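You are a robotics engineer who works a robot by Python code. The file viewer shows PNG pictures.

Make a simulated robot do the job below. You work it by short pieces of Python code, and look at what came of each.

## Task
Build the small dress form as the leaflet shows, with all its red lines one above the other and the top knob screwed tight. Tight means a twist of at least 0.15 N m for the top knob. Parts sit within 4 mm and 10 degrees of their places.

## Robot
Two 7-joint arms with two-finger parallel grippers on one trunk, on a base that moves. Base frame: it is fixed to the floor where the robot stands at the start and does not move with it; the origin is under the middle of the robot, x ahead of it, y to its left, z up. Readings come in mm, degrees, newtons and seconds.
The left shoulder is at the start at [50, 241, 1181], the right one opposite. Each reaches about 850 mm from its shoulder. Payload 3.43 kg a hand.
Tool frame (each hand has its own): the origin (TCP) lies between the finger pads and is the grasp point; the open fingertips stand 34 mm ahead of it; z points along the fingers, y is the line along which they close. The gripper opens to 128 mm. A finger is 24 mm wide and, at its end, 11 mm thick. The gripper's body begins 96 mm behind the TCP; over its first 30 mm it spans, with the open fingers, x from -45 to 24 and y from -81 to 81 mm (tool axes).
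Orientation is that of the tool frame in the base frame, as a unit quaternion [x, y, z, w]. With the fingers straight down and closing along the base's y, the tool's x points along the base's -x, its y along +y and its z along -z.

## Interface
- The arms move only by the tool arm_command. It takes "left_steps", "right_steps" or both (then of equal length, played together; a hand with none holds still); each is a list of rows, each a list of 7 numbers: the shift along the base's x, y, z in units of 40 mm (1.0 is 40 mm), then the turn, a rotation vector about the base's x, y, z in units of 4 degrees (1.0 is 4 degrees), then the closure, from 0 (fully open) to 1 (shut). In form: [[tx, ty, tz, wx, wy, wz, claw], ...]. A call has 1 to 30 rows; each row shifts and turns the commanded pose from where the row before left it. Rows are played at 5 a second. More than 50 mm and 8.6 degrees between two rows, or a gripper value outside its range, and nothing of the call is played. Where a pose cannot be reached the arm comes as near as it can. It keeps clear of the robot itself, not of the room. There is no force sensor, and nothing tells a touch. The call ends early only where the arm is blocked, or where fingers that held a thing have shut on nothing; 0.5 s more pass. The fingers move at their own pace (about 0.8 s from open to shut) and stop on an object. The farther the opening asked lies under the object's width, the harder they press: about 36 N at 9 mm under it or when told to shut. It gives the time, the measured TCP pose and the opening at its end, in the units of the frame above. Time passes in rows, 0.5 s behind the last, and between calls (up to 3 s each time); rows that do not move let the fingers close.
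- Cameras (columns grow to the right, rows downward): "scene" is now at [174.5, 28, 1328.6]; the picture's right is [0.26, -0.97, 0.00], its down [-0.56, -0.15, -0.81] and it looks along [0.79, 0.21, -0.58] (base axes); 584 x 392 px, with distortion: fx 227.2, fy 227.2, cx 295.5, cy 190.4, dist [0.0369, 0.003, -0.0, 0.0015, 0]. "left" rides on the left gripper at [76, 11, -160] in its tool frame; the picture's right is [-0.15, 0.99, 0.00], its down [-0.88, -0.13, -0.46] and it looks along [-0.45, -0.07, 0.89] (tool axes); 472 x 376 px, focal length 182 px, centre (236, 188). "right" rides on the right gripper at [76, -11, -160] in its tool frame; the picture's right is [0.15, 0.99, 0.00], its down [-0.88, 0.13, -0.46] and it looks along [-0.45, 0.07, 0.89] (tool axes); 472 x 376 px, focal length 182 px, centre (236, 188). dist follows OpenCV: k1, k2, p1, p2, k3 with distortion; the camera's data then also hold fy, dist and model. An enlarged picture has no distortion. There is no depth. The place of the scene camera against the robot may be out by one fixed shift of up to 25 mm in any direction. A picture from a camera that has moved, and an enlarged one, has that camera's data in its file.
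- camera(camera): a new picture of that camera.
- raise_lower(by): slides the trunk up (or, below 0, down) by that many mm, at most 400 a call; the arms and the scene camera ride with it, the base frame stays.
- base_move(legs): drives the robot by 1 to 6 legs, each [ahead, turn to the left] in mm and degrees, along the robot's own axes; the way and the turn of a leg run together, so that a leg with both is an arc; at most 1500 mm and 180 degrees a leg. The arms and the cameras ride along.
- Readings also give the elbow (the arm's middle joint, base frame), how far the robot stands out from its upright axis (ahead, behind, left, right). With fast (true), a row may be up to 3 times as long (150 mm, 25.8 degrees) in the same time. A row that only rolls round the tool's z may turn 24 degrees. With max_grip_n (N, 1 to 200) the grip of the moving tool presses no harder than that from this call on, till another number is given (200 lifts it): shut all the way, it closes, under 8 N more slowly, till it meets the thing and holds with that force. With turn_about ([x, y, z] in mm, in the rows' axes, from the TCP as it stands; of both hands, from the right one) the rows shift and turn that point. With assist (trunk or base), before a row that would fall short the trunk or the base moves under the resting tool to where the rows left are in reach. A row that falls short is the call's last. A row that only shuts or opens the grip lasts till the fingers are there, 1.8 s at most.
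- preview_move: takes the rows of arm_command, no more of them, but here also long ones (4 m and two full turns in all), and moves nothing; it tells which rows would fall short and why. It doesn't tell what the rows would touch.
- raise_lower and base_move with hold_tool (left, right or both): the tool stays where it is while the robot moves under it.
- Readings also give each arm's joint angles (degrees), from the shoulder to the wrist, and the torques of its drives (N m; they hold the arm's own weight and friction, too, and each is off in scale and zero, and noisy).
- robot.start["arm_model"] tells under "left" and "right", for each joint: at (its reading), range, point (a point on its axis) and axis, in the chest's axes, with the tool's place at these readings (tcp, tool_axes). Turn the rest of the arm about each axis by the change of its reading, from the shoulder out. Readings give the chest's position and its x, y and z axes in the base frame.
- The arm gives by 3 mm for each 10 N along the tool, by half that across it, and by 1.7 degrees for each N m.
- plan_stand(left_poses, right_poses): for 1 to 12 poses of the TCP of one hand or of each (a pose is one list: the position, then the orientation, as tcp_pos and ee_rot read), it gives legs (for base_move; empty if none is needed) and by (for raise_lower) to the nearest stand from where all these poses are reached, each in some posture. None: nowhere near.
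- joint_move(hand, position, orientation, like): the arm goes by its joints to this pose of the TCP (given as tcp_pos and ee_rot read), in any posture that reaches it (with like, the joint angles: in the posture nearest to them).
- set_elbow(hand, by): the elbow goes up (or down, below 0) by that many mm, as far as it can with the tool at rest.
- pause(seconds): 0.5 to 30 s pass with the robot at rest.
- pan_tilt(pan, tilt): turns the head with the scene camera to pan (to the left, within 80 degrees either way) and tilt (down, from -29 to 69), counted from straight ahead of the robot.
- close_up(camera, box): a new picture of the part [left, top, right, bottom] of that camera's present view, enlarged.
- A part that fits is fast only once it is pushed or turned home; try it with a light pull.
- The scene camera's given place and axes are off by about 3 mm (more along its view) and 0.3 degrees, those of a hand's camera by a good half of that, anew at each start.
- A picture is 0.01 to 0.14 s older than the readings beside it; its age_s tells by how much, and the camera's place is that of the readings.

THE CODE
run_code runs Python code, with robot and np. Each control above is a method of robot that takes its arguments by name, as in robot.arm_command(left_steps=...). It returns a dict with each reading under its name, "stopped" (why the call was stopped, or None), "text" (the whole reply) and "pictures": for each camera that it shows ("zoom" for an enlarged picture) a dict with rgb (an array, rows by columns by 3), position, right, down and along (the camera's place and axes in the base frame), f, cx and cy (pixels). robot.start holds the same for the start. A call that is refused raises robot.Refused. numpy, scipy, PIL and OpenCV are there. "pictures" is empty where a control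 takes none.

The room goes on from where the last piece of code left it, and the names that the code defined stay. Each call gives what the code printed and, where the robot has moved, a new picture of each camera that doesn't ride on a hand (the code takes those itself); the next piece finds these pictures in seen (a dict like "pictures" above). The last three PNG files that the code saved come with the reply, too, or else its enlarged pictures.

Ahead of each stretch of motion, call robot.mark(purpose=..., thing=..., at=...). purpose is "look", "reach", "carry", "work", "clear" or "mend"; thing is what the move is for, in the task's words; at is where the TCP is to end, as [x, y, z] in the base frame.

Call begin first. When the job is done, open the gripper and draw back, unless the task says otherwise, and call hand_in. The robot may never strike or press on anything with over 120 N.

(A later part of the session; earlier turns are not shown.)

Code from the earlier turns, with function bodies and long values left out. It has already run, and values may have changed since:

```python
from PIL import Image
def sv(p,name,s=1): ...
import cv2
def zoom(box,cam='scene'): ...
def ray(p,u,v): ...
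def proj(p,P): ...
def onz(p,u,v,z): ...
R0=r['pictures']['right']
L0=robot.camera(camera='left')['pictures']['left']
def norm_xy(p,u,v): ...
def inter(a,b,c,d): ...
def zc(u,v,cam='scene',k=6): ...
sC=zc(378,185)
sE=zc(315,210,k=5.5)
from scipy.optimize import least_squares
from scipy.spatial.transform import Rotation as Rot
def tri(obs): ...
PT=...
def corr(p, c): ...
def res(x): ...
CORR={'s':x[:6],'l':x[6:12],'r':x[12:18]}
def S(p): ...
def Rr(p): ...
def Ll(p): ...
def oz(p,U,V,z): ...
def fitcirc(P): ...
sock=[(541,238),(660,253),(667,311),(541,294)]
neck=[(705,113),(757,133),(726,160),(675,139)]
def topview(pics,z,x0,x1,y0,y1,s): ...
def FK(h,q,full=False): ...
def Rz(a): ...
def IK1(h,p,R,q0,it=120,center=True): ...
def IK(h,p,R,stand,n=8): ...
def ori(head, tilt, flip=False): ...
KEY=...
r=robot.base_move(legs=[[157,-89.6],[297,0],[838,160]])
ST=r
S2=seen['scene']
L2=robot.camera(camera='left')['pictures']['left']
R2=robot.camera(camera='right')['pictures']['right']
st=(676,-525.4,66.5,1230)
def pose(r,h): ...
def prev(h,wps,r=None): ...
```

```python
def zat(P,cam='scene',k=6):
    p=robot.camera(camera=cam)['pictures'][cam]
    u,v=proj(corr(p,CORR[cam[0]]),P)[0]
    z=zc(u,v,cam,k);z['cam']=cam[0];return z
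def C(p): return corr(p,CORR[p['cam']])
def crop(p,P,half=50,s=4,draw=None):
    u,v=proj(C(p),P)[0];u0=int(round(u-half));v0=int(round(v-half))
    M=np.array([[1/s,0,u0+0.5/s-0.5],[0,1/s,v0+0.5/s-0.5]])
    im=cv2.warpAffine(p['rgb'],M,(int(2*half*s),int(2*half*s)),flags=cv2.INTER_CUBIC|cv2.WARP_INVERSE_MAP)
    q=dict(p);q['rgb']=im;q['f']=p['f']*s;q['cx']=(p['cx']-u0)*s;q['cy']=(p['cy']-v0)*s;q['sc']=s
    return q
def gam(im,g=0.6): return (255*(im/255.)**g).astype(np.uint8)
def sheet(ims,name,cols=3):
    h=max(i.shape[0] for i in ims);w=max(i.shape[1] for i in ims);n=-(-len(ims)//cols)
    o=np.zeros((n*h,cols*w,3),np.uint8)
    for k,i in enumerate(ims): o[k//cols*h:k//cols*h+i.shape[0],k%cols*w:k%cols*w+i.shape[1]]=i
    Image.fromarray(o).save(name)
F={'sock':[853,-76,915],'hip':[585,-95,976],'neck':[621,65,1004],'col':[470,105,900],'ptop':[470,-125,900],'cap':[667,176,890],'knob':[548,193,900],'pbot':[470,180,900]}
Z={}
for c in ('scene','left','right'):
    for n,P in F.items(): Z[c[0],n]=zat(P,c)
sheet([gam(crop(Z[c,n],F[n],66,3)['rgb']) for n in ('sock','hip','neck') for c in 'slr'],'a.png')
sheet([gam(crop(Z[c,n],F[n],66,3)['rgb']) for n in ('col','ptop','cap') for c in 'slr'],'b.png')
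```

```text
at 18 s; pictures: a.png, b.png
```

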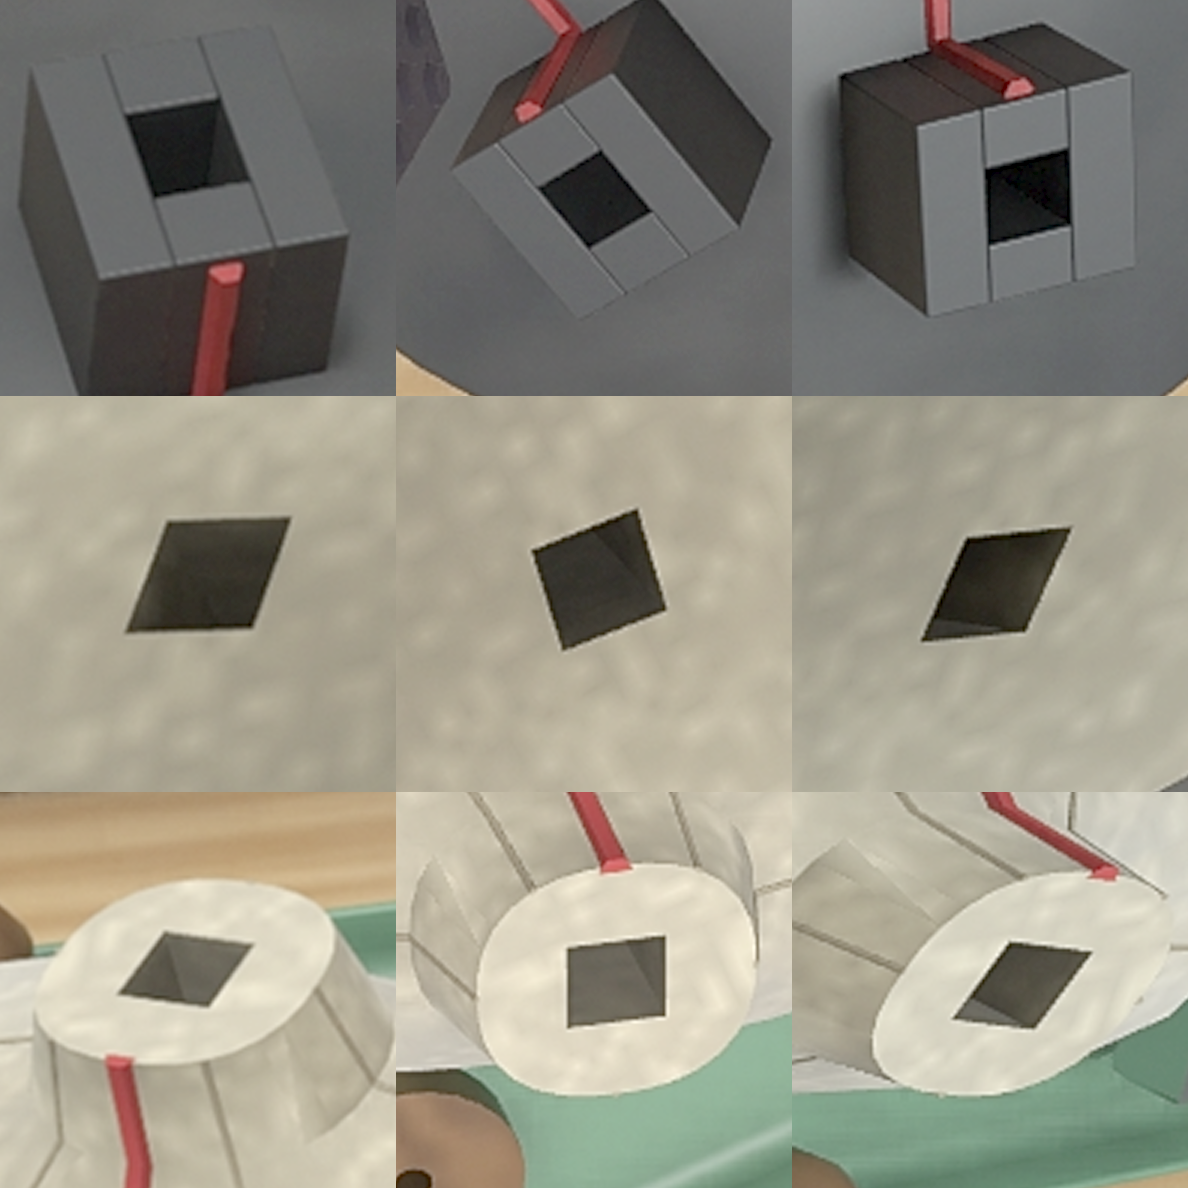

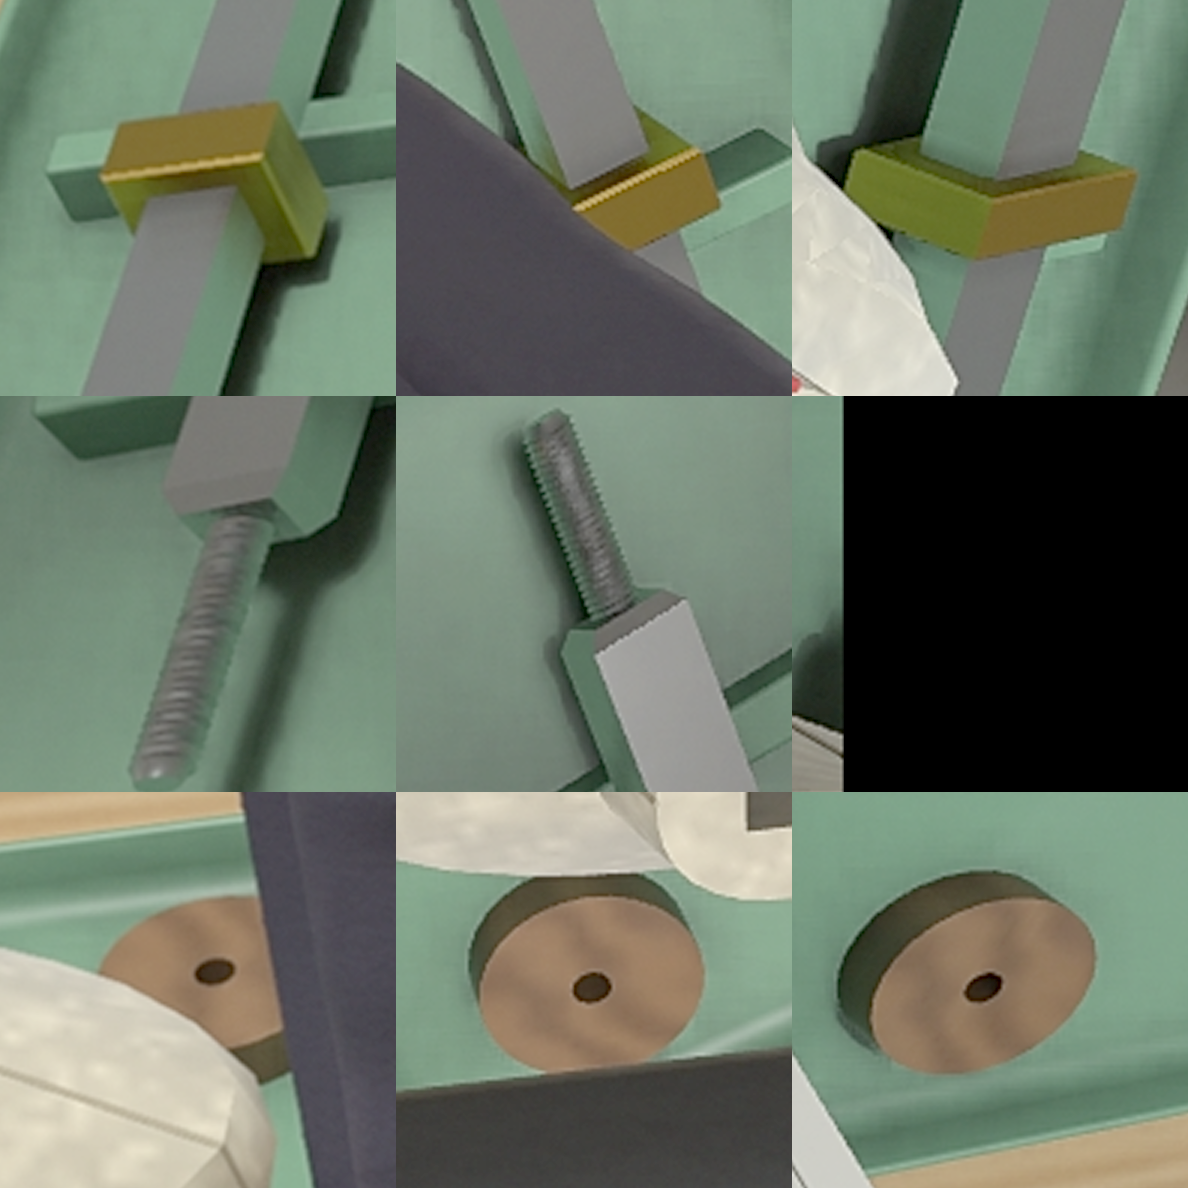

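```python
CR={(c,n):crop(Z[c,n],F[n],66,3) for n in F for c in 'slr'}
OBS=[] # (point, view id, mount, pic, u, v, sigma px)
for k,v in PT.items():
    for c,(p,U,V) in v.items(): OBS.append((k,c+'0',c if c!='s' else 's0',p,U/2,V/2,0.9))
for k,(U,V) in zip(['s++','s+-','s--','s-+'],[(578,260),(626,266),(627,287),(578,281)]): OBS.append((k,'s0','s0',sC,U/2,V/2,0.9))
for k,(U,V) in zip(['S++','S+-','S--','S-+'],sock): OBS.append((k,'s0','s0',sC,U/2,V/2,0.9))
for k,(U,V) in zip(['n++','n+-','n--','n-+'],neck): OBS.append((k,'s0','s0',sE,U/2,V/2,0.9))
OBS.append(('cap','s0','s0',sE,295/2,325.5/2,0.9))
def add(n,c,row,d):
    col='slr'.index(c)
    for k,(U,V) in d.items(): OBS.append((k,c+'2',c,CR[c,n],U-396*col,V-396*row,1.8))
add('sock','s',0,{'s-+':(128,115),'s++':(219,99),'s+-':(249,181),'s--':(154,198),'S--':(100,279),'S+-':(349,234),'S-+':(30,67)})
add('sock','l',0,{'s--':(600,151),'s-+':(652,211),'s++':(589,247),'s+-':(539,187),'S--':(613,73),'S+-':(453,169),'S-+':(740,226),'S++':(582,319)})
add('sock','r',0,{'s--':(1070,149),'s-+':(1072,226),'s++':(988,245),'s+-':(985,169),'S--':(1131,72),'S+-':(918,126),'S-+':(1136,266),'S++':(928,317)})
add('hip','s',1,{'h-+':(167,521),'h++':(292,517),'h+-':(253,628),'h--':(125,633)})
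add('hip','l',1,{'h--':(638,508),'h-+':(667,609),'h++':(563,651),'h+-':(531,550)})
add('hip','r',1,{'h--':(1073,526),'h-+':(1026,631),'h++':(920,642),'h+-':(966,538)})
add('neck','s',2,{'n-+':(165,931),'n++':(255,944),'n+-':(209,1008),'n--':(117,994)})
add('neck','l',2,{'n--':(666,935),'n-+':(666,1016),'n++':(567,1029),'n+-':(566,948)})
add('neck','r',2,{'n--':(1093,952),'n-+':(1035,1029),'n++':(952,1019),'n+-':(1009,941)})
add('col','s',0,{'c_n-':(103,176),'c_f-':(264,154),'c_f+':(277,102),'c_n+':(120,124),'pc_n':(148,200),'pc_f':(235,187)})
add('col','l',0,{'c_n-':(701,148),'c_n+':(721,204),'pc_n':(649,153),'pc_f':(570,191)})
add('col','r',0,{'c_n-':(1137,171),'c_f-':(994,199),'c_f+':(977,260),'c_n+':(1122,230),'pc_n':(1076,164),'pc_f':(998,180)})
add('ptop','s',1,{'pt_near':(163,490),'pt_far':(284,470)})
add('ptop','l',1,{'pt_near':(686,599),'pt_far':(595,656)})
add('cap','s',2,{'cap':(214,971)});add('cap','l',2,{'cap':(592,987)});add('cap','r',2,{'cap':(983,987)})
def bundle():
    ks=sorted({o[0] for o in OBS});vs=sorted({o[1] for o in OBS if o[2] in 'lr'});ms=['s0','s','l','r']
    X0=[tri([(o[3],o[4]*2,o[5]*2) for o in OBS if o[0]==k])[0] for k in ks]
    def un(x): return dict(zip(ms,x[:24].reshape(4,6))),dict(zip(vs,x[24:24+6*len(vs)].reshape(-1,6))),dict(zip(ks,x[24+6*len(vs):].reshape(-1,3)))
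    def res(x):
        M,Vv,X=un(x);r=[];cache={}
        for k,v,m,p,u,w,s in OBS:
            if id(p) not in cache: cache[id(p)]=corr(p,M[m]+Vv.get(v,0))
            r+=list((proj(cache[id(p)],X[k])[0]-[u,w])/s)
        for m in ms: r+=list(M[m]/([15]*3+[.3]*3 if m[0]=='s' else [1.2,1.2,2]+[.15]*3))
        for v in vs: r+=list(Vv[v]/([.3]*3+[.06]*3))
        return np.array(r)
    sol=least_squares(res,np.r_[np.zeros(24+6*len(vs)),np.ravel(X0)],max_nfev=10)
    print('cost',sol.cost,len(sol.fun)-len(sol.x));return un(sol.x)
M_,V_,X_=bundle();print(M_,V_)
for k in X_: print(k,X_[k])
for c in 'slr': CORR[c]=M_[c]
def sq(pre):
    a,b,c,d=[X_[pre+s] for s in ('++','+-','--','-+')];ex=(a+b-c-d)/2;ey=(a+d-b-c)/2
    return (a+b+c+d)/4,np.linalg.norm(ex).round(2),np.linalg.norm(ey).round(2),np.degrees([np.arctan2(ex[1],ex[0]),np.arctan2(-ey[0],ey[1])])
for pre in 'sShn': print(pre,sq(pre))
for h,p in (('left',L2),('right',R2)):
    pp,RR=pose(ST,h);print(RR.T@(p['position']-pp),RR.T@p['along']*100,RR.T@p['right']*100)
for h,p in (('left',L0),('right',R0)):
    pp,RR=pose(robot.start,h);print(RR.T@(p['position']-pp),RR.T@p['along']*100,RR.T@p['right']*100)
```

```text
cost 35.191056817356646 160
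{'s0': array([ 5.  , 14.17,  3.76, -0.29,  0.03, -0.14]), 's': array([ 4.94, 18.  ,  0.6 , -0.18, -0.03, -0.04]), 'l': array([ 0.27,  0.57, -0.16, -0.07, -0.12, -0.11]), 'r': array([-0.53, -0.01,  0.39, -0.03, -0.06,  0.12])} {'l0': array([-0.04, -0.02, -0.02,  0.01, -0.01,  0.  ]), 'l2': array([ 0.06,  0.05,  0.02, -0.02, -0.01, -0.02]), 'r0': array([-0.  ,  0.03,  0.  , -0.  ,  0.01,  0.  ]), 'r2': array([-0.03, -0.04,  0.  , -0.  , -0.01,  0.02])}
S++ [866.66 -61.25 921.56]
S+- [866.74 -92.99 921.78]
S-+ [835.12 -61.41 921.87]
S-- [835.2  -93.16 922.13]
c_f+ [481.   110.12 909.66]
c_f- [481.28  99.01 909.72]
c_n+ [459.19 110.18 909.58]
c_n- [459.44  99.1  909.65]
cap [668.95 175.7  890.07]
h++ [592.63 -90.33 975.98]
h+- [ 590.54 -102.98  976.09]
h-+ [579.97 -88.28 976.02]
h-- [ 577.83 -100.89  976.05]
n++ [ 627.82   67.78 1005.76]
n+- [ 622.87   55.87 1005.81]
n-+ [ 616.01   72.67 1005.83]
n-- [ 611.03   60.91 1005.83]
pb_far [475.68 186.37 905.02]
pb_near [464.37 186.67 904.67]
pc_f [476.28  98.39 905.07]
pc_n [464.2   98.69 904.8 ]
pt_far [ 475.82 -118.95  904.94]
pt_near [ 463.91 -118.74  904.72]
s++ [857.22 -70.97 921.88]
s+- [857.15 -83.48 922.  ]
s-+ [844.94 -71.02 922.25]
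s-- [844.82 -83.63 922.52]
sup+ [440.18 -93.17 892.22]
sup- [ 440.27 -100.56  892.33]
sup2f+ [499.5  127.29 892.49]
sup2f- [499.4  119.9  892.76]
tip [ 469.77 -146.6   899.83]
s (array([851.03, -77.28, 922.16]), np.float64(12.31), np.float64(12.57), array([ 0.45, -0.42]))
S (array([850.93, -77.2 , 921.84]), np.float64(31.54), np.float64(31.74), array([0.3 , 0.15]))
h (array([585.24, -95.62, 976.04]), np.float64(12.85), np.float64(12.8), array([-9.26, -9.51]))
n (array([ 619.43,   64.31, 1005.81]), np.float64(12.82), np.float64(12.83), array([-22.81, -22.75]))
[  75.24   11.09 -158.06] [-44.99  -6.95  89.03] [-14.87  98.89   0.21]
[  76.97  -13.09 -159.21] [-45.17   6.39  88.98] [14.35 98.97  0.18]
[  76.26   13.25 -158.75] [-44.93  -6.73  89.09] [-14.59  98.93   0.11]
[  75.58  -11.18 -158.57] [-44.86   6.54  89.12] [14.68 98.91  0.13]
at 18 s; pictures: none, as the robot has not moved
```

```python
from scipy.spatial.transform import Slerp
def camR(p):
    B=np.array([p['right'],p['down'],p['along']],float).T;U,_,Vt=np.linalg.svd(B);return U@Vt
MOUNT={'left':[],'right':[]}
def logmount(h,r,p):
    pp,RR=pose(r,h);MOUNT[h].append((RR.T@(p['position']-pp),RR.T@camR(p)))
logmount('left',robot.start,L0);logmount('left',ST,L2);logmount('right',robot.start,R0);logmount('right',ST,R2)
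MT={h:(np.mean([m[0] for m in MOUNT[h]],0),Rot.from_matrix([m[1] for m in MOUNT[h]]).mean().as_matrix()) for h in MOUNT}
def toolpose(h,p=None):
    p=p or robot.camera(camera=h)['pictures'][h]
    R=camR(p)@MT[h][1].T;return np.array(p['position'])-R@MT[h][0],R
CMD={h:list(toolpose(h)) for h in MT};GRIP={'left':0.,'right':0.}
def op(mm): return float(np.clip(1-mm/128,0,1))
def rv(R): return np.degrees(Rot.from_matrix(R).as_rotvec())
def mkrows(h,wps,v=38,w=8.0,grip=None,ease=True):
    # wps: (pos, R[, speed]); one flowing path through them
    P=[CMD[h][0]]+[np.array(a[0],float) for a in wps];Rs=[CMD[h][1]]+[a[1] for a in wps]
    T=np.r_[0,np.cumsum([max(np.linalg.norm(P[i+1]-P[i])/(wps[i][2] if len(wps[i])>2 else v),np.linalg.norm(rv(Rs[i+1]@Rs[i].T))/w,1e-3) for i in range(len(wps))])]
    if ease and T[-1]>2: wt=np.r_[.5,np.ones(int(np.ceil(T[-1]-1))),.5]
    else: wt=np.ones(int(np.ceil(T[-1])))
    ts=np.minimum(np.cumsum(wt)/wt.sum()*T[-1],T[-1]);sl=Slerp(T,Rot.from_matrix(Rs));rows=[];p,R=P[0],Rs[0]
    g0=GRIP[h];g1=g0 if grip is None else grip
    for i,t in enumerate(ts):
        p2=np.array([np.interp(t,T,np.array(P)[:,k]) for k in range(3)]);Rn=sl(t).as_matrix()
        rows.append([float(a) for a in [*((p2-p)/40),*(rv(Rn@R.T)/4),g1]]);p,R=p2,Rn
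    return rows
def apply(h,rows):
    for w in rows:
        CMD[h][0]=CMD[h][0]+40*np.array(w[:3]);CMD[h][1]=Rot.from_rotvec(np.radians(4*np.array(w[3:6]))).as_matrix()@CMD[h][1];GRIP[h]=w[6]
def report(h,r):
    p=robot.camera(camera=h)['pictures'][h];logmount(h,r,p);pc,Rc=toolpose(h,p);pr,Rr_=pose(r,h)
    print(h,'t',r['time_s'],'stopped',r['stopped'],{k:r[k] for k in r if k not in robot.start},'cmd',CMD[h][0],'open',r[h+'_opening'])
    print('  read-cmd',pr-CMD[h][0],rv(Rr_@CMD[h][1].T),' cam-cmd',pc-CMD[h][0],rv(Rc@CMD[h][1].T))
    print('  q',r[h+'_joint angles'],'tq',r[h+'_joint torques'],'chest',r['chest position'])
def play(h,rows,quiet=False,**kw):
    global ST
    for i in range(0,len(rows),30):
        ch=rows[i:i+30];r=robot.arm_command(**{h+'_steps':ch},**kw);ST=r;apply(h,ch)
        if r['stopped'] or np.linalg.norm(pose(r,h)[0]-CMD[h][0])>12:
            print('!!',r['text']);report(h,r);return False
    if not quiet: report(h,r)
    return True
def go(h,wps,v=38,w=8.0,grip=None,**kw): return play(h,mkrows(h,wps,v,w,grip),**kw)
def grip(h,g,**kw): return play(h,[[0,0,0,0,0,0,float(g)]],**kw)
Rp=ori(90,60,1);Pp=np.array([470.1,53,920.]);Ri=ori(0.2,30)
print(rv(Rp@CMD['left'][1].T),rv(Ri@Rp.T))
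print(prev('left',[(Pp-110*Rp[:,2],Rp),(Pp,Rp),(Pp+[0,0,170],Rp),([700,-60,1180],Ri),([830,-77,1150],Ri),([830,-77,1025],Ri)]))
```

```text
[   8.4    40.79 -151.69] [-69.19 -69.43  69.43]
every row is in reach
at 18 s; pictures: scene
```

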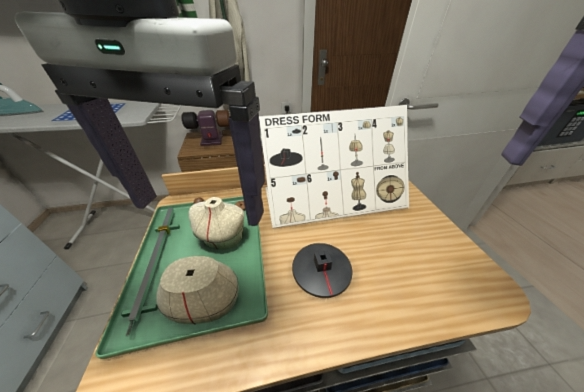

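```python
for c in ('scene','left','right'):
    Z[c[0],'hipW']=zat([585,-95,930],c,4);Z[c[0],'chestW']=zat([619,64,945],c,4.5)
robot.mark(purpose='reach',thing='pole',at=Pp.tolist())
Rm=Slerp([0,1],Rot.from_matrix([CMD['left'][1],Rp]))(0.9).as_matrix()
go('left',[([478,30,1085],Rm),(Pp+[0,0,55],Rp,30)],grip=op(48))
p=robot.camera(camera='left')['pictures']['left'];p['cam']='l';sv(p,'a.png',2)
def over(p,pts=(),lines=(),s=2,g=1):
    im=cv2.resize(gam(p['rgb'],g),None,fx=s,fy=s,interpolation=cv2.INTER_CUBIC);q=C(p)
    for a,b in lines:
        A,B=(proj(q,[a,b])*s-0.5)*16;cv2.line(im,tuple(int(v) for v in A),tuple(int(v) for v in B),(0,255,255),1,cv2.LINE_AA,4)
    for P in pts:
        u,v=(proj(q,P)[0]*s-0.5)*16;cv2.circle(im,(int(u),int(v)),32,(255,0,255),-1,cv2.LINE_AA,4)
    return im
z=zat([470,70,900],'left',3)
Image.fromarray(over(z,[X_[k] for k in X_])).save('b.png')
```

```text
left t 22.8 stopped None {"left joints allow a turn about the tool's z of": [60.0, -280.0]} cmd [470.1  53.  975. ] open 47.6
  read-cmd [-2.   1.1  0.8] [ 0.16  0.   -0.  ]  cam-cmd [-1.82  0.49  1.45] [ 0.1  -0.06  0.09]
  q [105.9, 84.0, -116.9, 123.9, 56.1, -68.2, -108.2] tq [7.0, -0.9, 5.82, 0.67, -0.52, 0.28, 0.06] chest [676.1, -525.1, 1229.7]
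at 23 s; pictures: scene, a.png, b.png
```

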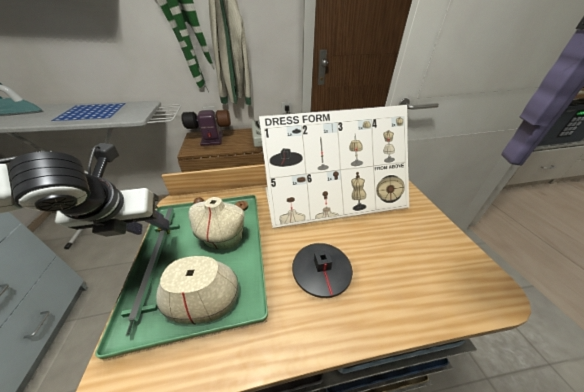

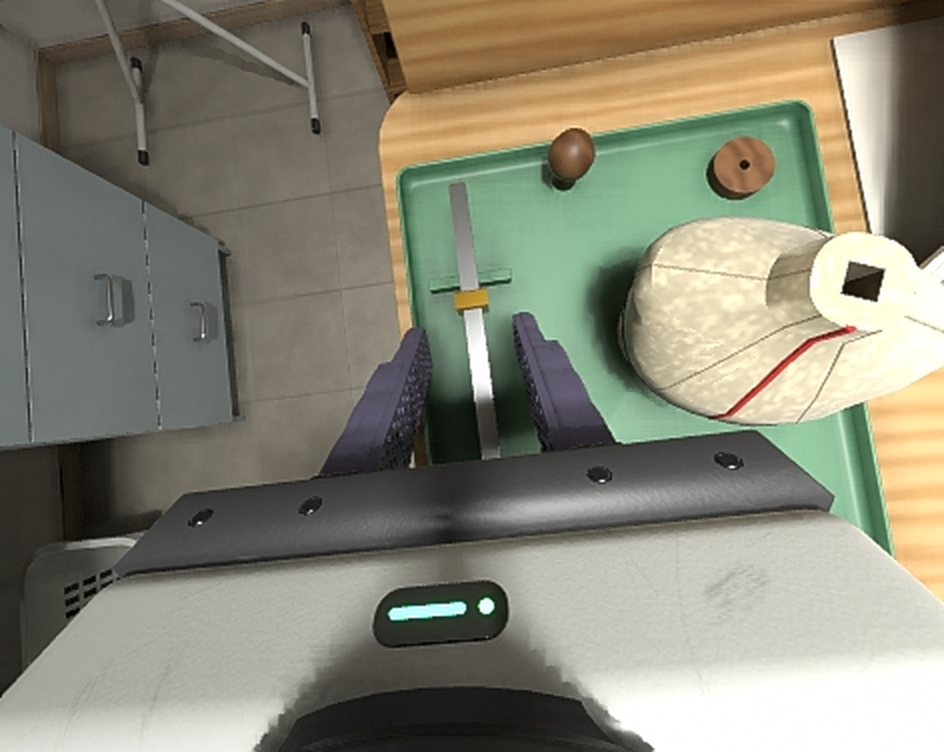

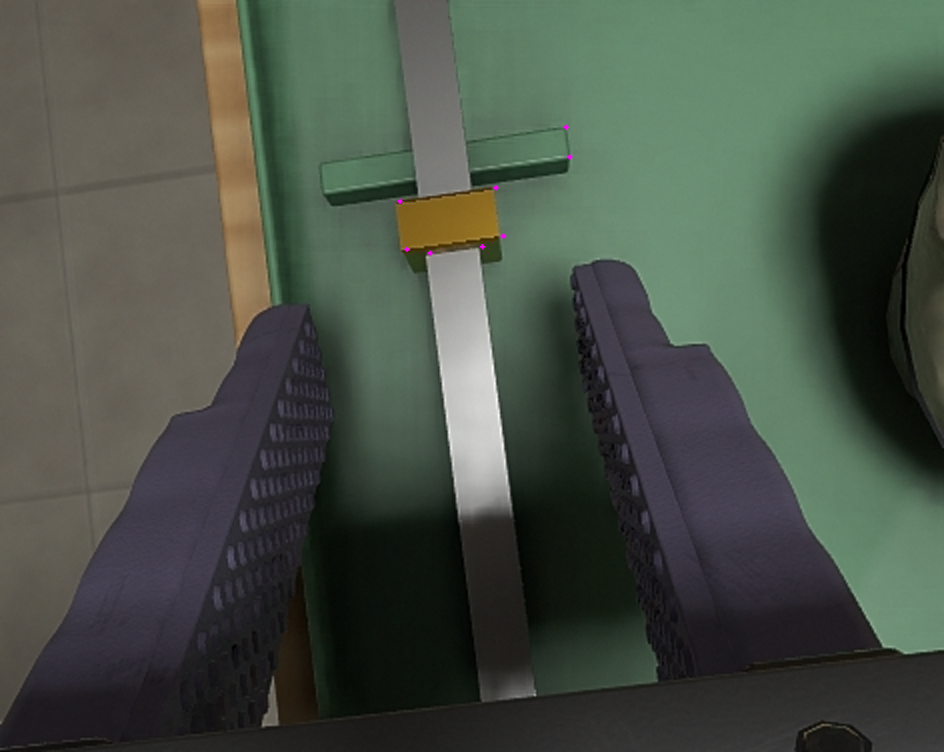

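```python
for n in ('knob','cap','neck','pbot','col'): Z['l3',n]=zat(F[n],'left',4 if n=='neck' else 6)
Z['l3','chestW']=zat([619,64,965],'left',2.4);Z['s3','knob']=zat(F['knob'])
def sync(h): CMD[h]=list(toolpose(h))
sync('left')
go('left',[(Pp,Rp)],v=20)
grip('left',1.0)
z=zat([470,100,900],'left',2.2);Z['l4','pole']=z
Image.fromarray(over(z,[X_[k] for k in X_])).save('a.png')
G0=toolpose('left');print(G0)
```

```text
left t 23.9 stopped None {"left joints allow a turn about the tool's z of": [70.0, -270.0]} cmd [470.1  53.  920. ] open 47.7
  read-cmd [-0.1 -1.  -1.5] [ 0.33 -0.06  0.23]  cam-cmd [-0.64 -2.01  0.75] [ 0.21 -0.2   0.31]
  q [97.9, 80.9, -120.4, 121.4, 47.2, -60.9, -100.7] tq [7.03, 0.19, 5.41, 0.49, -0.56, 0.27, 0.08] chest [676.0, -525.2, 1229.7]
left t 24.9 stopped None {"left joints allow a turn about the tool's z of": [70.0, -270.0]} cmd [470.1  53.  920. ] open 11.2
  read-cmd [ 0.1 -1.2 -1.4] [ 0.16 -0.04  0.16]  cam-cmd [ 0.77 -1.18  1.08] [-0.05 -0.22  0.14]
  q [97.9, 80.9, -120.3, 121.3, 47.4, -60.8, -100.9] tq [6.27, -0.5, 4.93, 0.43, -0.18, 0.18, 0.01] chest [676.0, -525.4, 1229.7]
(array([470.87,  51.82, 921.08]), array([[-0.  ,  1.  ,  0.  ],
       [ 0.87,  0.  ,  0.5 ],
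       [ 0.5 ,  0.  , -0.87]]))
at 25 s; pictures: scene, a.png
```

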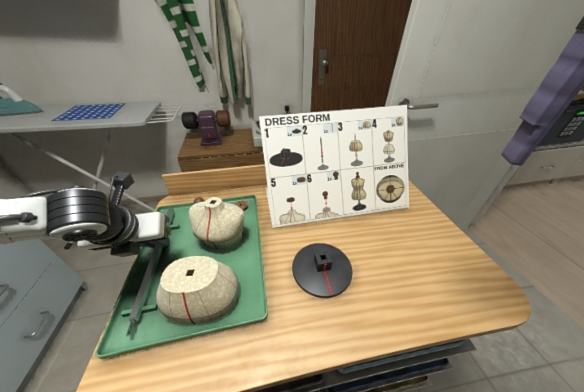

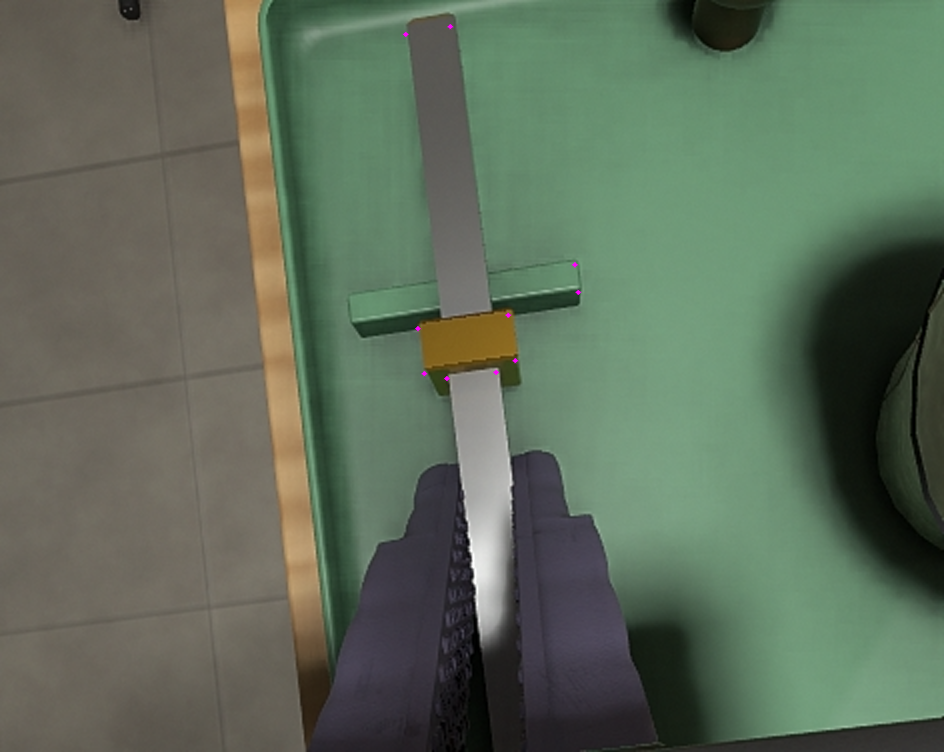

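```python
def mix(A,B,t): return Slerp([0,1],Rot.from_matrix([A,B]))(t).as_matrix()
CMD['left'][0]=np.array([470.3,52.2,920.3])
bt=Rp.T@(np.array([470.2,188.4,898.85])-CMD['left'][0]);print(bt)
SOCK=np.array([851.0,-77.25,921.9])
Pi=SOCK+[0,0,14]-Ri@bt;print(Pi)
robot.mark(purpose='carry',thing='pole',at=(Pi-[0,0,44]).tolist())
go('left',[([470.3,52,1000],Rp,28),([550,15,1130],mix(Rp,Ri,.42)),([750,-62,1145],mix(Rp,Ri,.93)),(Pi+[-8,0,35],Ri,30),(Pi,Ri,18)])
for c in ('scene','left','right'): Z[c[0]+'5']=zat(SOCK+[0,0,25],c,4 if c=='left' else 6)
sv(Z['s5'],'a.png',2);sv(Z['l5'],'b.png',2);sv(Z['r5'],'c.png',2)
```

```text
[107.23  -0.1   86.68]
[ 829.55  -77.22 1072.1 ]
left t 30.0 stopped None {"left joints allow a turn about the tool's z of": [160.0, -240.0]} cmd [ 829.55  -77.22 1072.1 ] open 11.2
  read-cmd [ 1.95  0.72 -2.2 ] [ 0.14 -0.26  0.01]  cam-cmd [ 0.83  0.05 -1.91] [ 0.14 -0.2   0.15]
  q [108.7, 50.9, -120.7, 119.1, 100.6, -10.5, -8.7] tq [12.14, -0.6, 6.73, -0.16, 0.08, 1.19, 0.05] chest [676.0, -525.1, 1229.5]
at 30 s; pictures: scene, a.png, b.png, c.png
```

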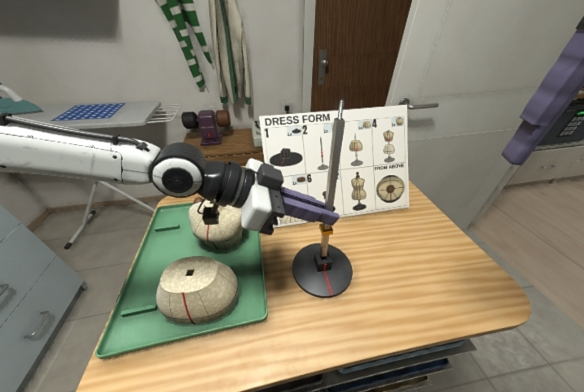

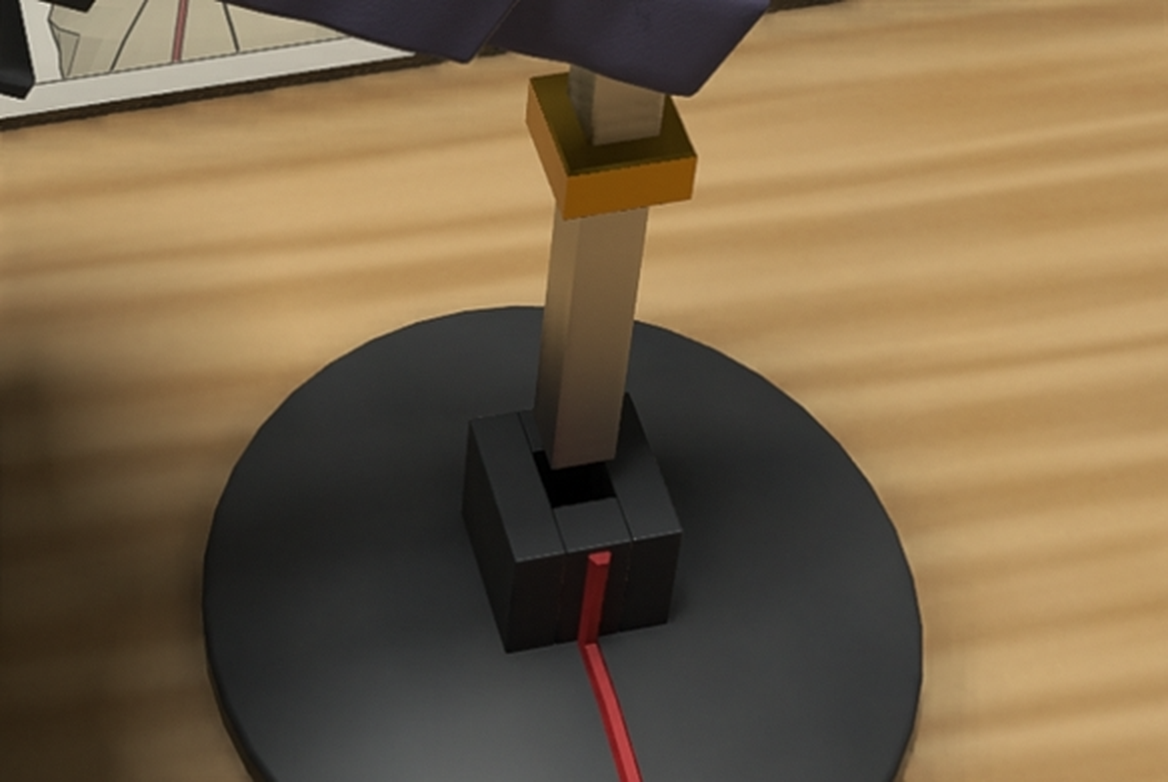

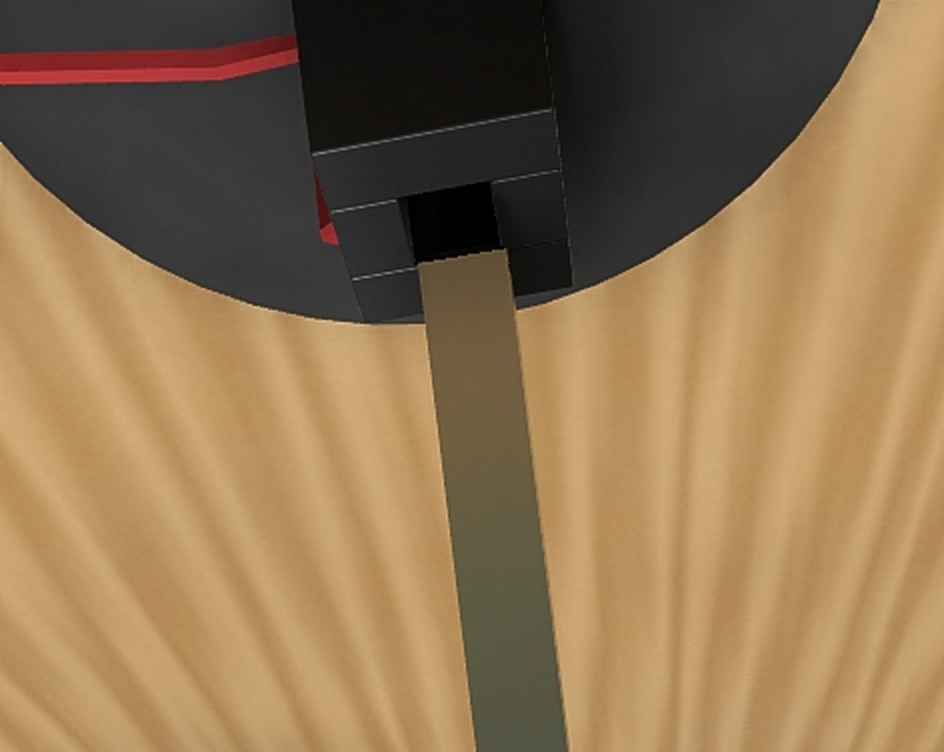

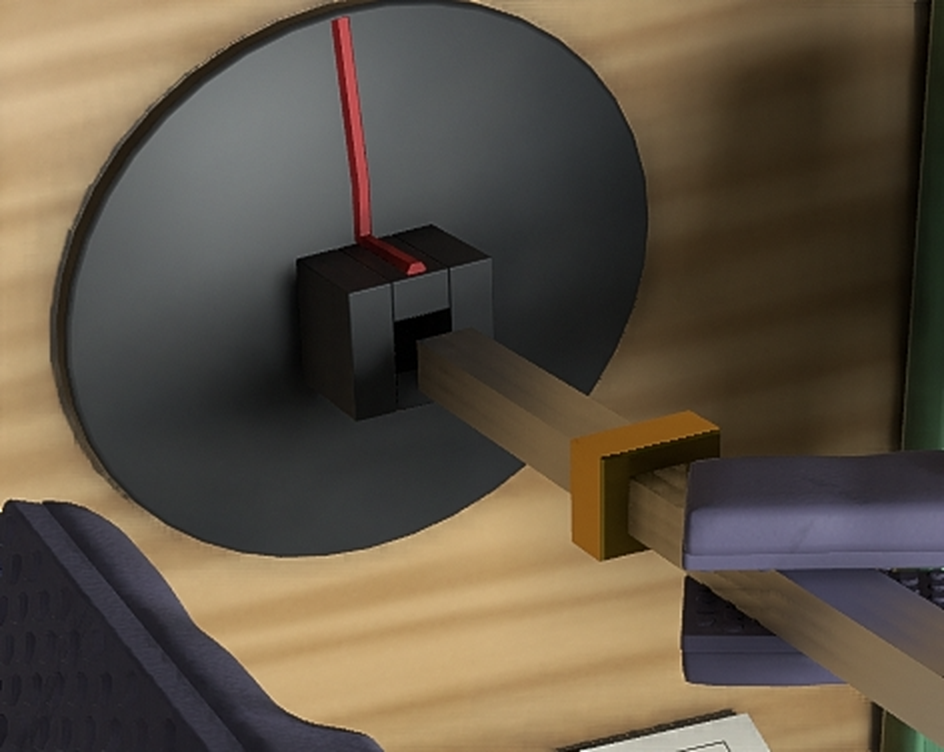

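```python
def reg(p,obs,s=2,sig=(0.8,0.12)):
    q=C(p)
    def res(c): 
        qq=corr(q,c);return np.r_[np.ravel([(proj(qq,P)[0]-np.array(uv)/s)/0.6 for P,uv in obs]),c[:3]/sig[0],c[3:]/sig[1]]
    sol=least_squares(res,np.zeros(6));print('reg',p['cam'],sol.x,round(sol.cost,1));return corr(q,sol.x),sol.x
def sg(k): return np.array([1 if k[0]=='+' else -1,1 if k[1]=='+' else -1,0.])
def SP(k): return SOCK+Rz(0.2)@(sg(k[1:])*(15.85 if k[0]=='S' else 6.2))
qs,cs=reg(Z['s5'],[(SP(k),v) for k,v in {'S--':(515,561),'S+-':(681,530),'S-+':(470,420),'s--':(552,508),'s+-':(615,496)}.items()])
ql,cl=reg(Z['l5'],[(SP(k),v) for k,v in {'S--':(312,153),'S-+':(553,109),'S++':(573,286),'S+-':(363,321),'s--':(398,199),'s-+':(491,182)}.items()])
qr,cr=reg(Z['r5'],[(SP(k),v) for k,v in {'S+-':(349,293),'S--':(491,257),'S++':(357,420)}.items()])
def PB(k): return sg(k)*6+[0,0,1.8]
def PC(k): return sg(k)*11+[0,0,89.6]
ob=[(qs,PB('--'),552,470),(qs,PB('+-'),615,459),(qs,PB('-+'),533,413),(qs,PC('--'),568,177),(qs,PC('+-'),696,155),(qs,PC('-+'),529,79),
(ql,PB('--'),417,265),(ql,PB('-+'),506,248),(qr,PB('+-'),418,340),(qr,PB('--'),472,327),(qr,PB('++'),419,390),(qr,PC('+-'),602,460),(qr,PC('--'),720,431),(qr,PC('++'),603,560)]
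def fitpose(ob,x0,s=2):
    f=lambda x:np.ravel([proj(q,x[:3]+Rot.from_rotvec(np.radians(x[3:])).apply(P))[0]-[U/s,V/s] for q,P,U,V in ob])
    sol=least_squares(f,np.r_[x0,0,0,0]);print('rms',np.sqrt(np.mean(sol.fun**2)));return sol.x
x=fitpose(ob,SOCK);print(x[:3]-SOCK,x[3:])
zt=zat(SOCK+[0,0,335]);sv(zt,'a.png',2);print(proj(corr(C(zt),cs),x[:3]+Rot.from_rotvec(np.radians(x[3:])).apply([0,0,335]))*2,proj(corr(C(zt),cs),x[:3]+[0,0,335])*2)
print(Z['s5']['position'],S2['position'],Z['r5']['position'],R2['position'])
```

```text
reg s [ 0.09  0.1  -0.25 -0.03  0.01  0.  ] 1.4
reg l [-0.2  -1.8  -0.4   0.12  0.05 -0.05] 10.7
reg r [-0.17  0.13 -0.04 -0.02 -0.03  0.02] 0.6
rms 0.7232520400102558
[-0.4   1.28  8.15] [ 0.37 -0.34  0.47]
[[575.04 315.25]] [[585.32 307.97]]
[ 725.1 -356.8 1371.6] [ 725.  -357.2 1371.9] [1060.3 -291.6 1412.6] [1060.4 -292.1 1412.6]
at 30 s; pictures: a.png
```

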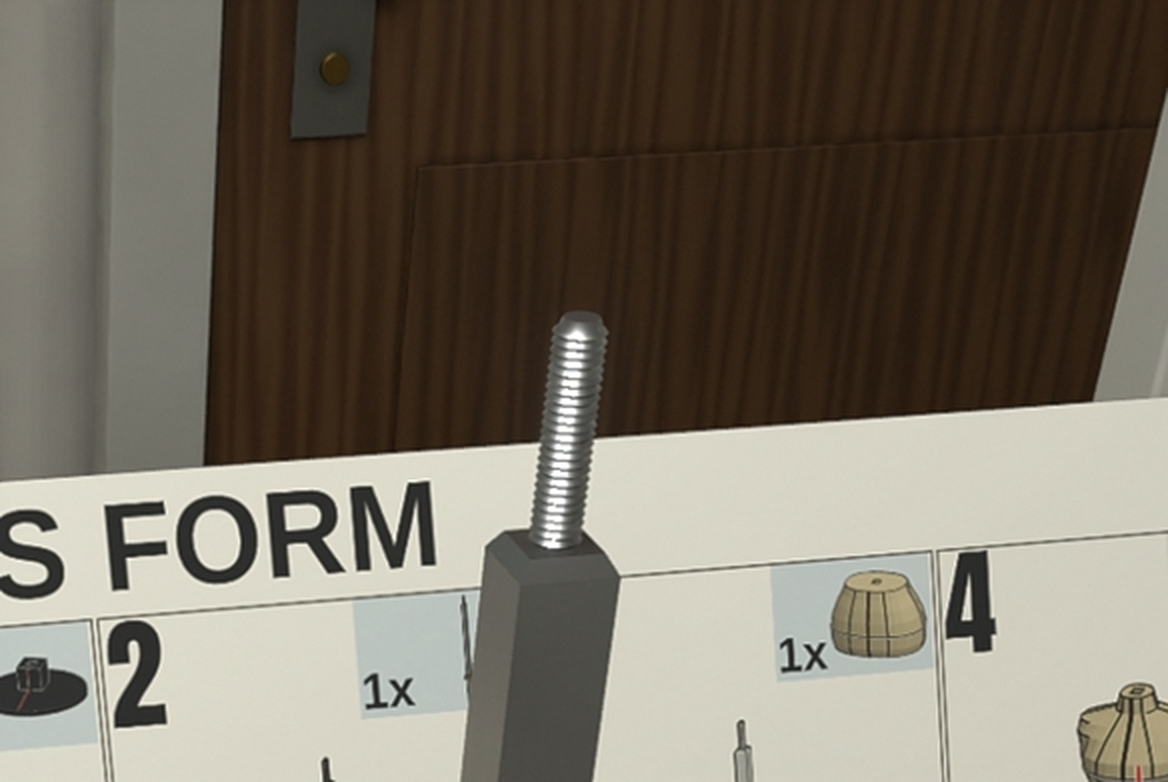

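```python
def RV(v): return Rot.from_rotvec(np.radians(v)).as_matrix()
def force(h,r,r0):
    q=r[h+'_joint angles'];pp,RR,pts,axs=FK(h,q,True);J=np.cross(axs,pp-pts)/1000
    d=np.array(r[h+'_joint torques'])-r0[h+'_joint torques'];w=1/np.array([.6,.6,.4,.4,.2,.15,.1])
    f=np.linalg.lstsq(J*w[:,None],d*w,rcond=None)[0];return np.array(r['chest axes']).T@f  # force of the hand on the world
r0=ST
dR=RV([-0.25,0.25,-0.25]);b=x[:3]
P1=b+dR@(CMD['left'][0]-b)+[0.4,-1.28,0];R1=dR@CMD['left'][1]
go('left',[(P1-[0,0,4],R1,3),(P1-[0,0,18],R1,4)])
print('F',force('left',ST,r0))
for c in ('scene','left'): Z[c[0]+'6']=zat(SOCK+[0,0,25],c,4 if c=='left' else 6)
sv(Z['s6'],'a.png',2);sv(Z['l6'],'b.png',2)
```

```text
left t 31.5 stopped None {"left joints allow a turn about the tool's z of": [160.0, -240.0]} cmd [ 830.57  -77.79 1054.19] open 11.2
  read-cmd [ 1.63 -0.51 -2.79] [-0.02 -0.15  0.29]  cam-cmd [ 1.24 -0.43 -0.97] [ 0.02 -0.31  0.21]
  q [107.1, 49.9, -122.2, 118.4, 98.3, -8.4, -7.7] tq [12.08, -0.32, 6.45, -0.13, 0.05, 1.17, -0.07] chest [676.2, -525.1, 1229.5]
F [-0.74 -0.    0.07]
at 31 s; pictures: scene, a.png, b.png
```

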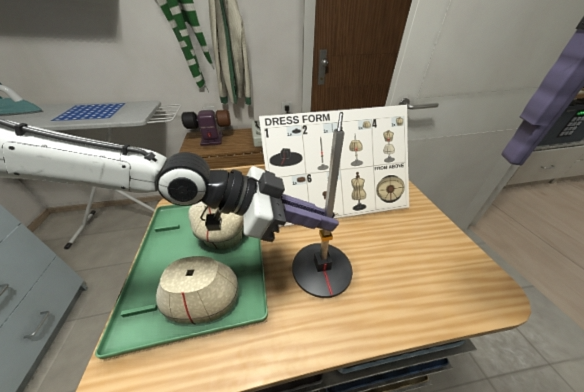

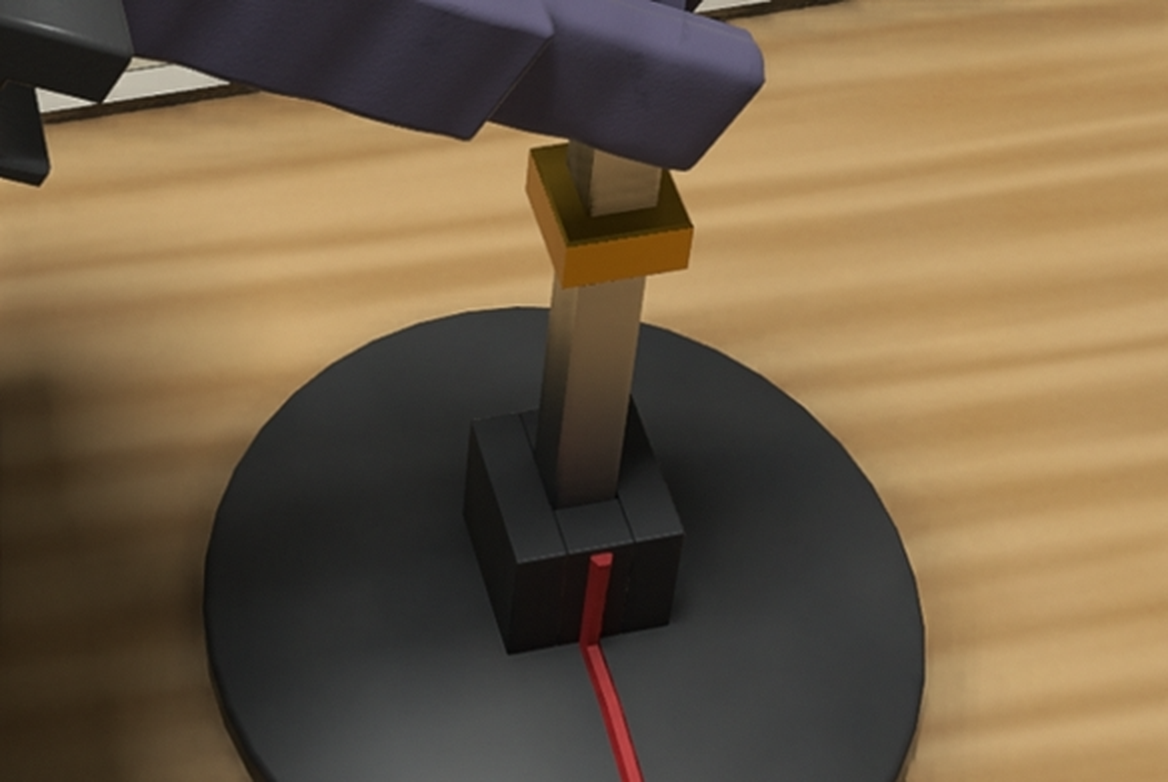

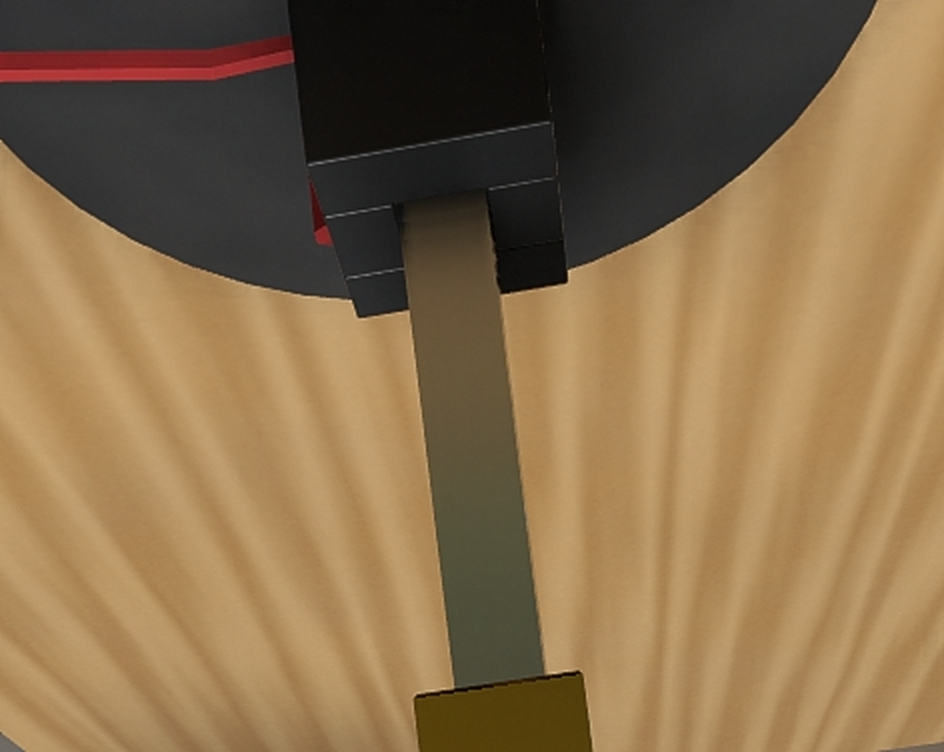

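```python
robot.mark(purpose='work',thing='pole',at=(CMD['left'][0]-[0,0,24]).tolist())
r0=ST
for d in (18,4,4,3,3,3):
    go('left',[(CMD['left'][0]-[0,0,d],R1)],v=5,quiet=True)
    f=force('left',ST,r0);print(CMD['left'][0],pose(ST,'left')[0]-CMD['left'][0],toolpose('left')[0]-CMD['left'][0],f,ST['left_joint torques'])
    if f[2]<-11 or ST['stopped']: break
for c in ('scene','left'): Z[c[0]+'7']=zat(SOCK+[0,0,25],c,4 if c=='left' else 6)
sv(Z['s7'],'a.png',2);sv(Z['l7'],'b.png',2)
```

```text
[ 830.57  -77.79 1036.19] [ 1.73  1.39 -2.09] [ 0.84 -0.77 -1.06] [-1.65 -0.14 -0.07] [12.03, -0.02, 5.95, -0.08, -0.01, 0.97, 0.08]
[ 830.57  -77.79 1032.19] [1.33 1.09 0.01] [-0.13  0.16  0.78] [-0.82  0.34 -2.39] [10.88, -0.05, 5.3, -0.34, 0.0, 0.59, -0.03]
[ 830.57  -77.79 1028.19] [1.43 0.69 4.01] [-0.13 -0.17  4.69] [ 1.68  0.63 -9.35] [8.42, -1.07, 2.59, -0.41, -0.06, -0.51, -0.01]
[ 830.57  -77.79 1025.19] [1.63 0.69 6.91] [-0.19 -0.28  7.75] [  4.61   1.46 -16.61] [5.54, -1.79, -0.04, -0.78, -0.15, -1.59, -0.05]
at 34 s; pictures: scene, a.png, b.png
```

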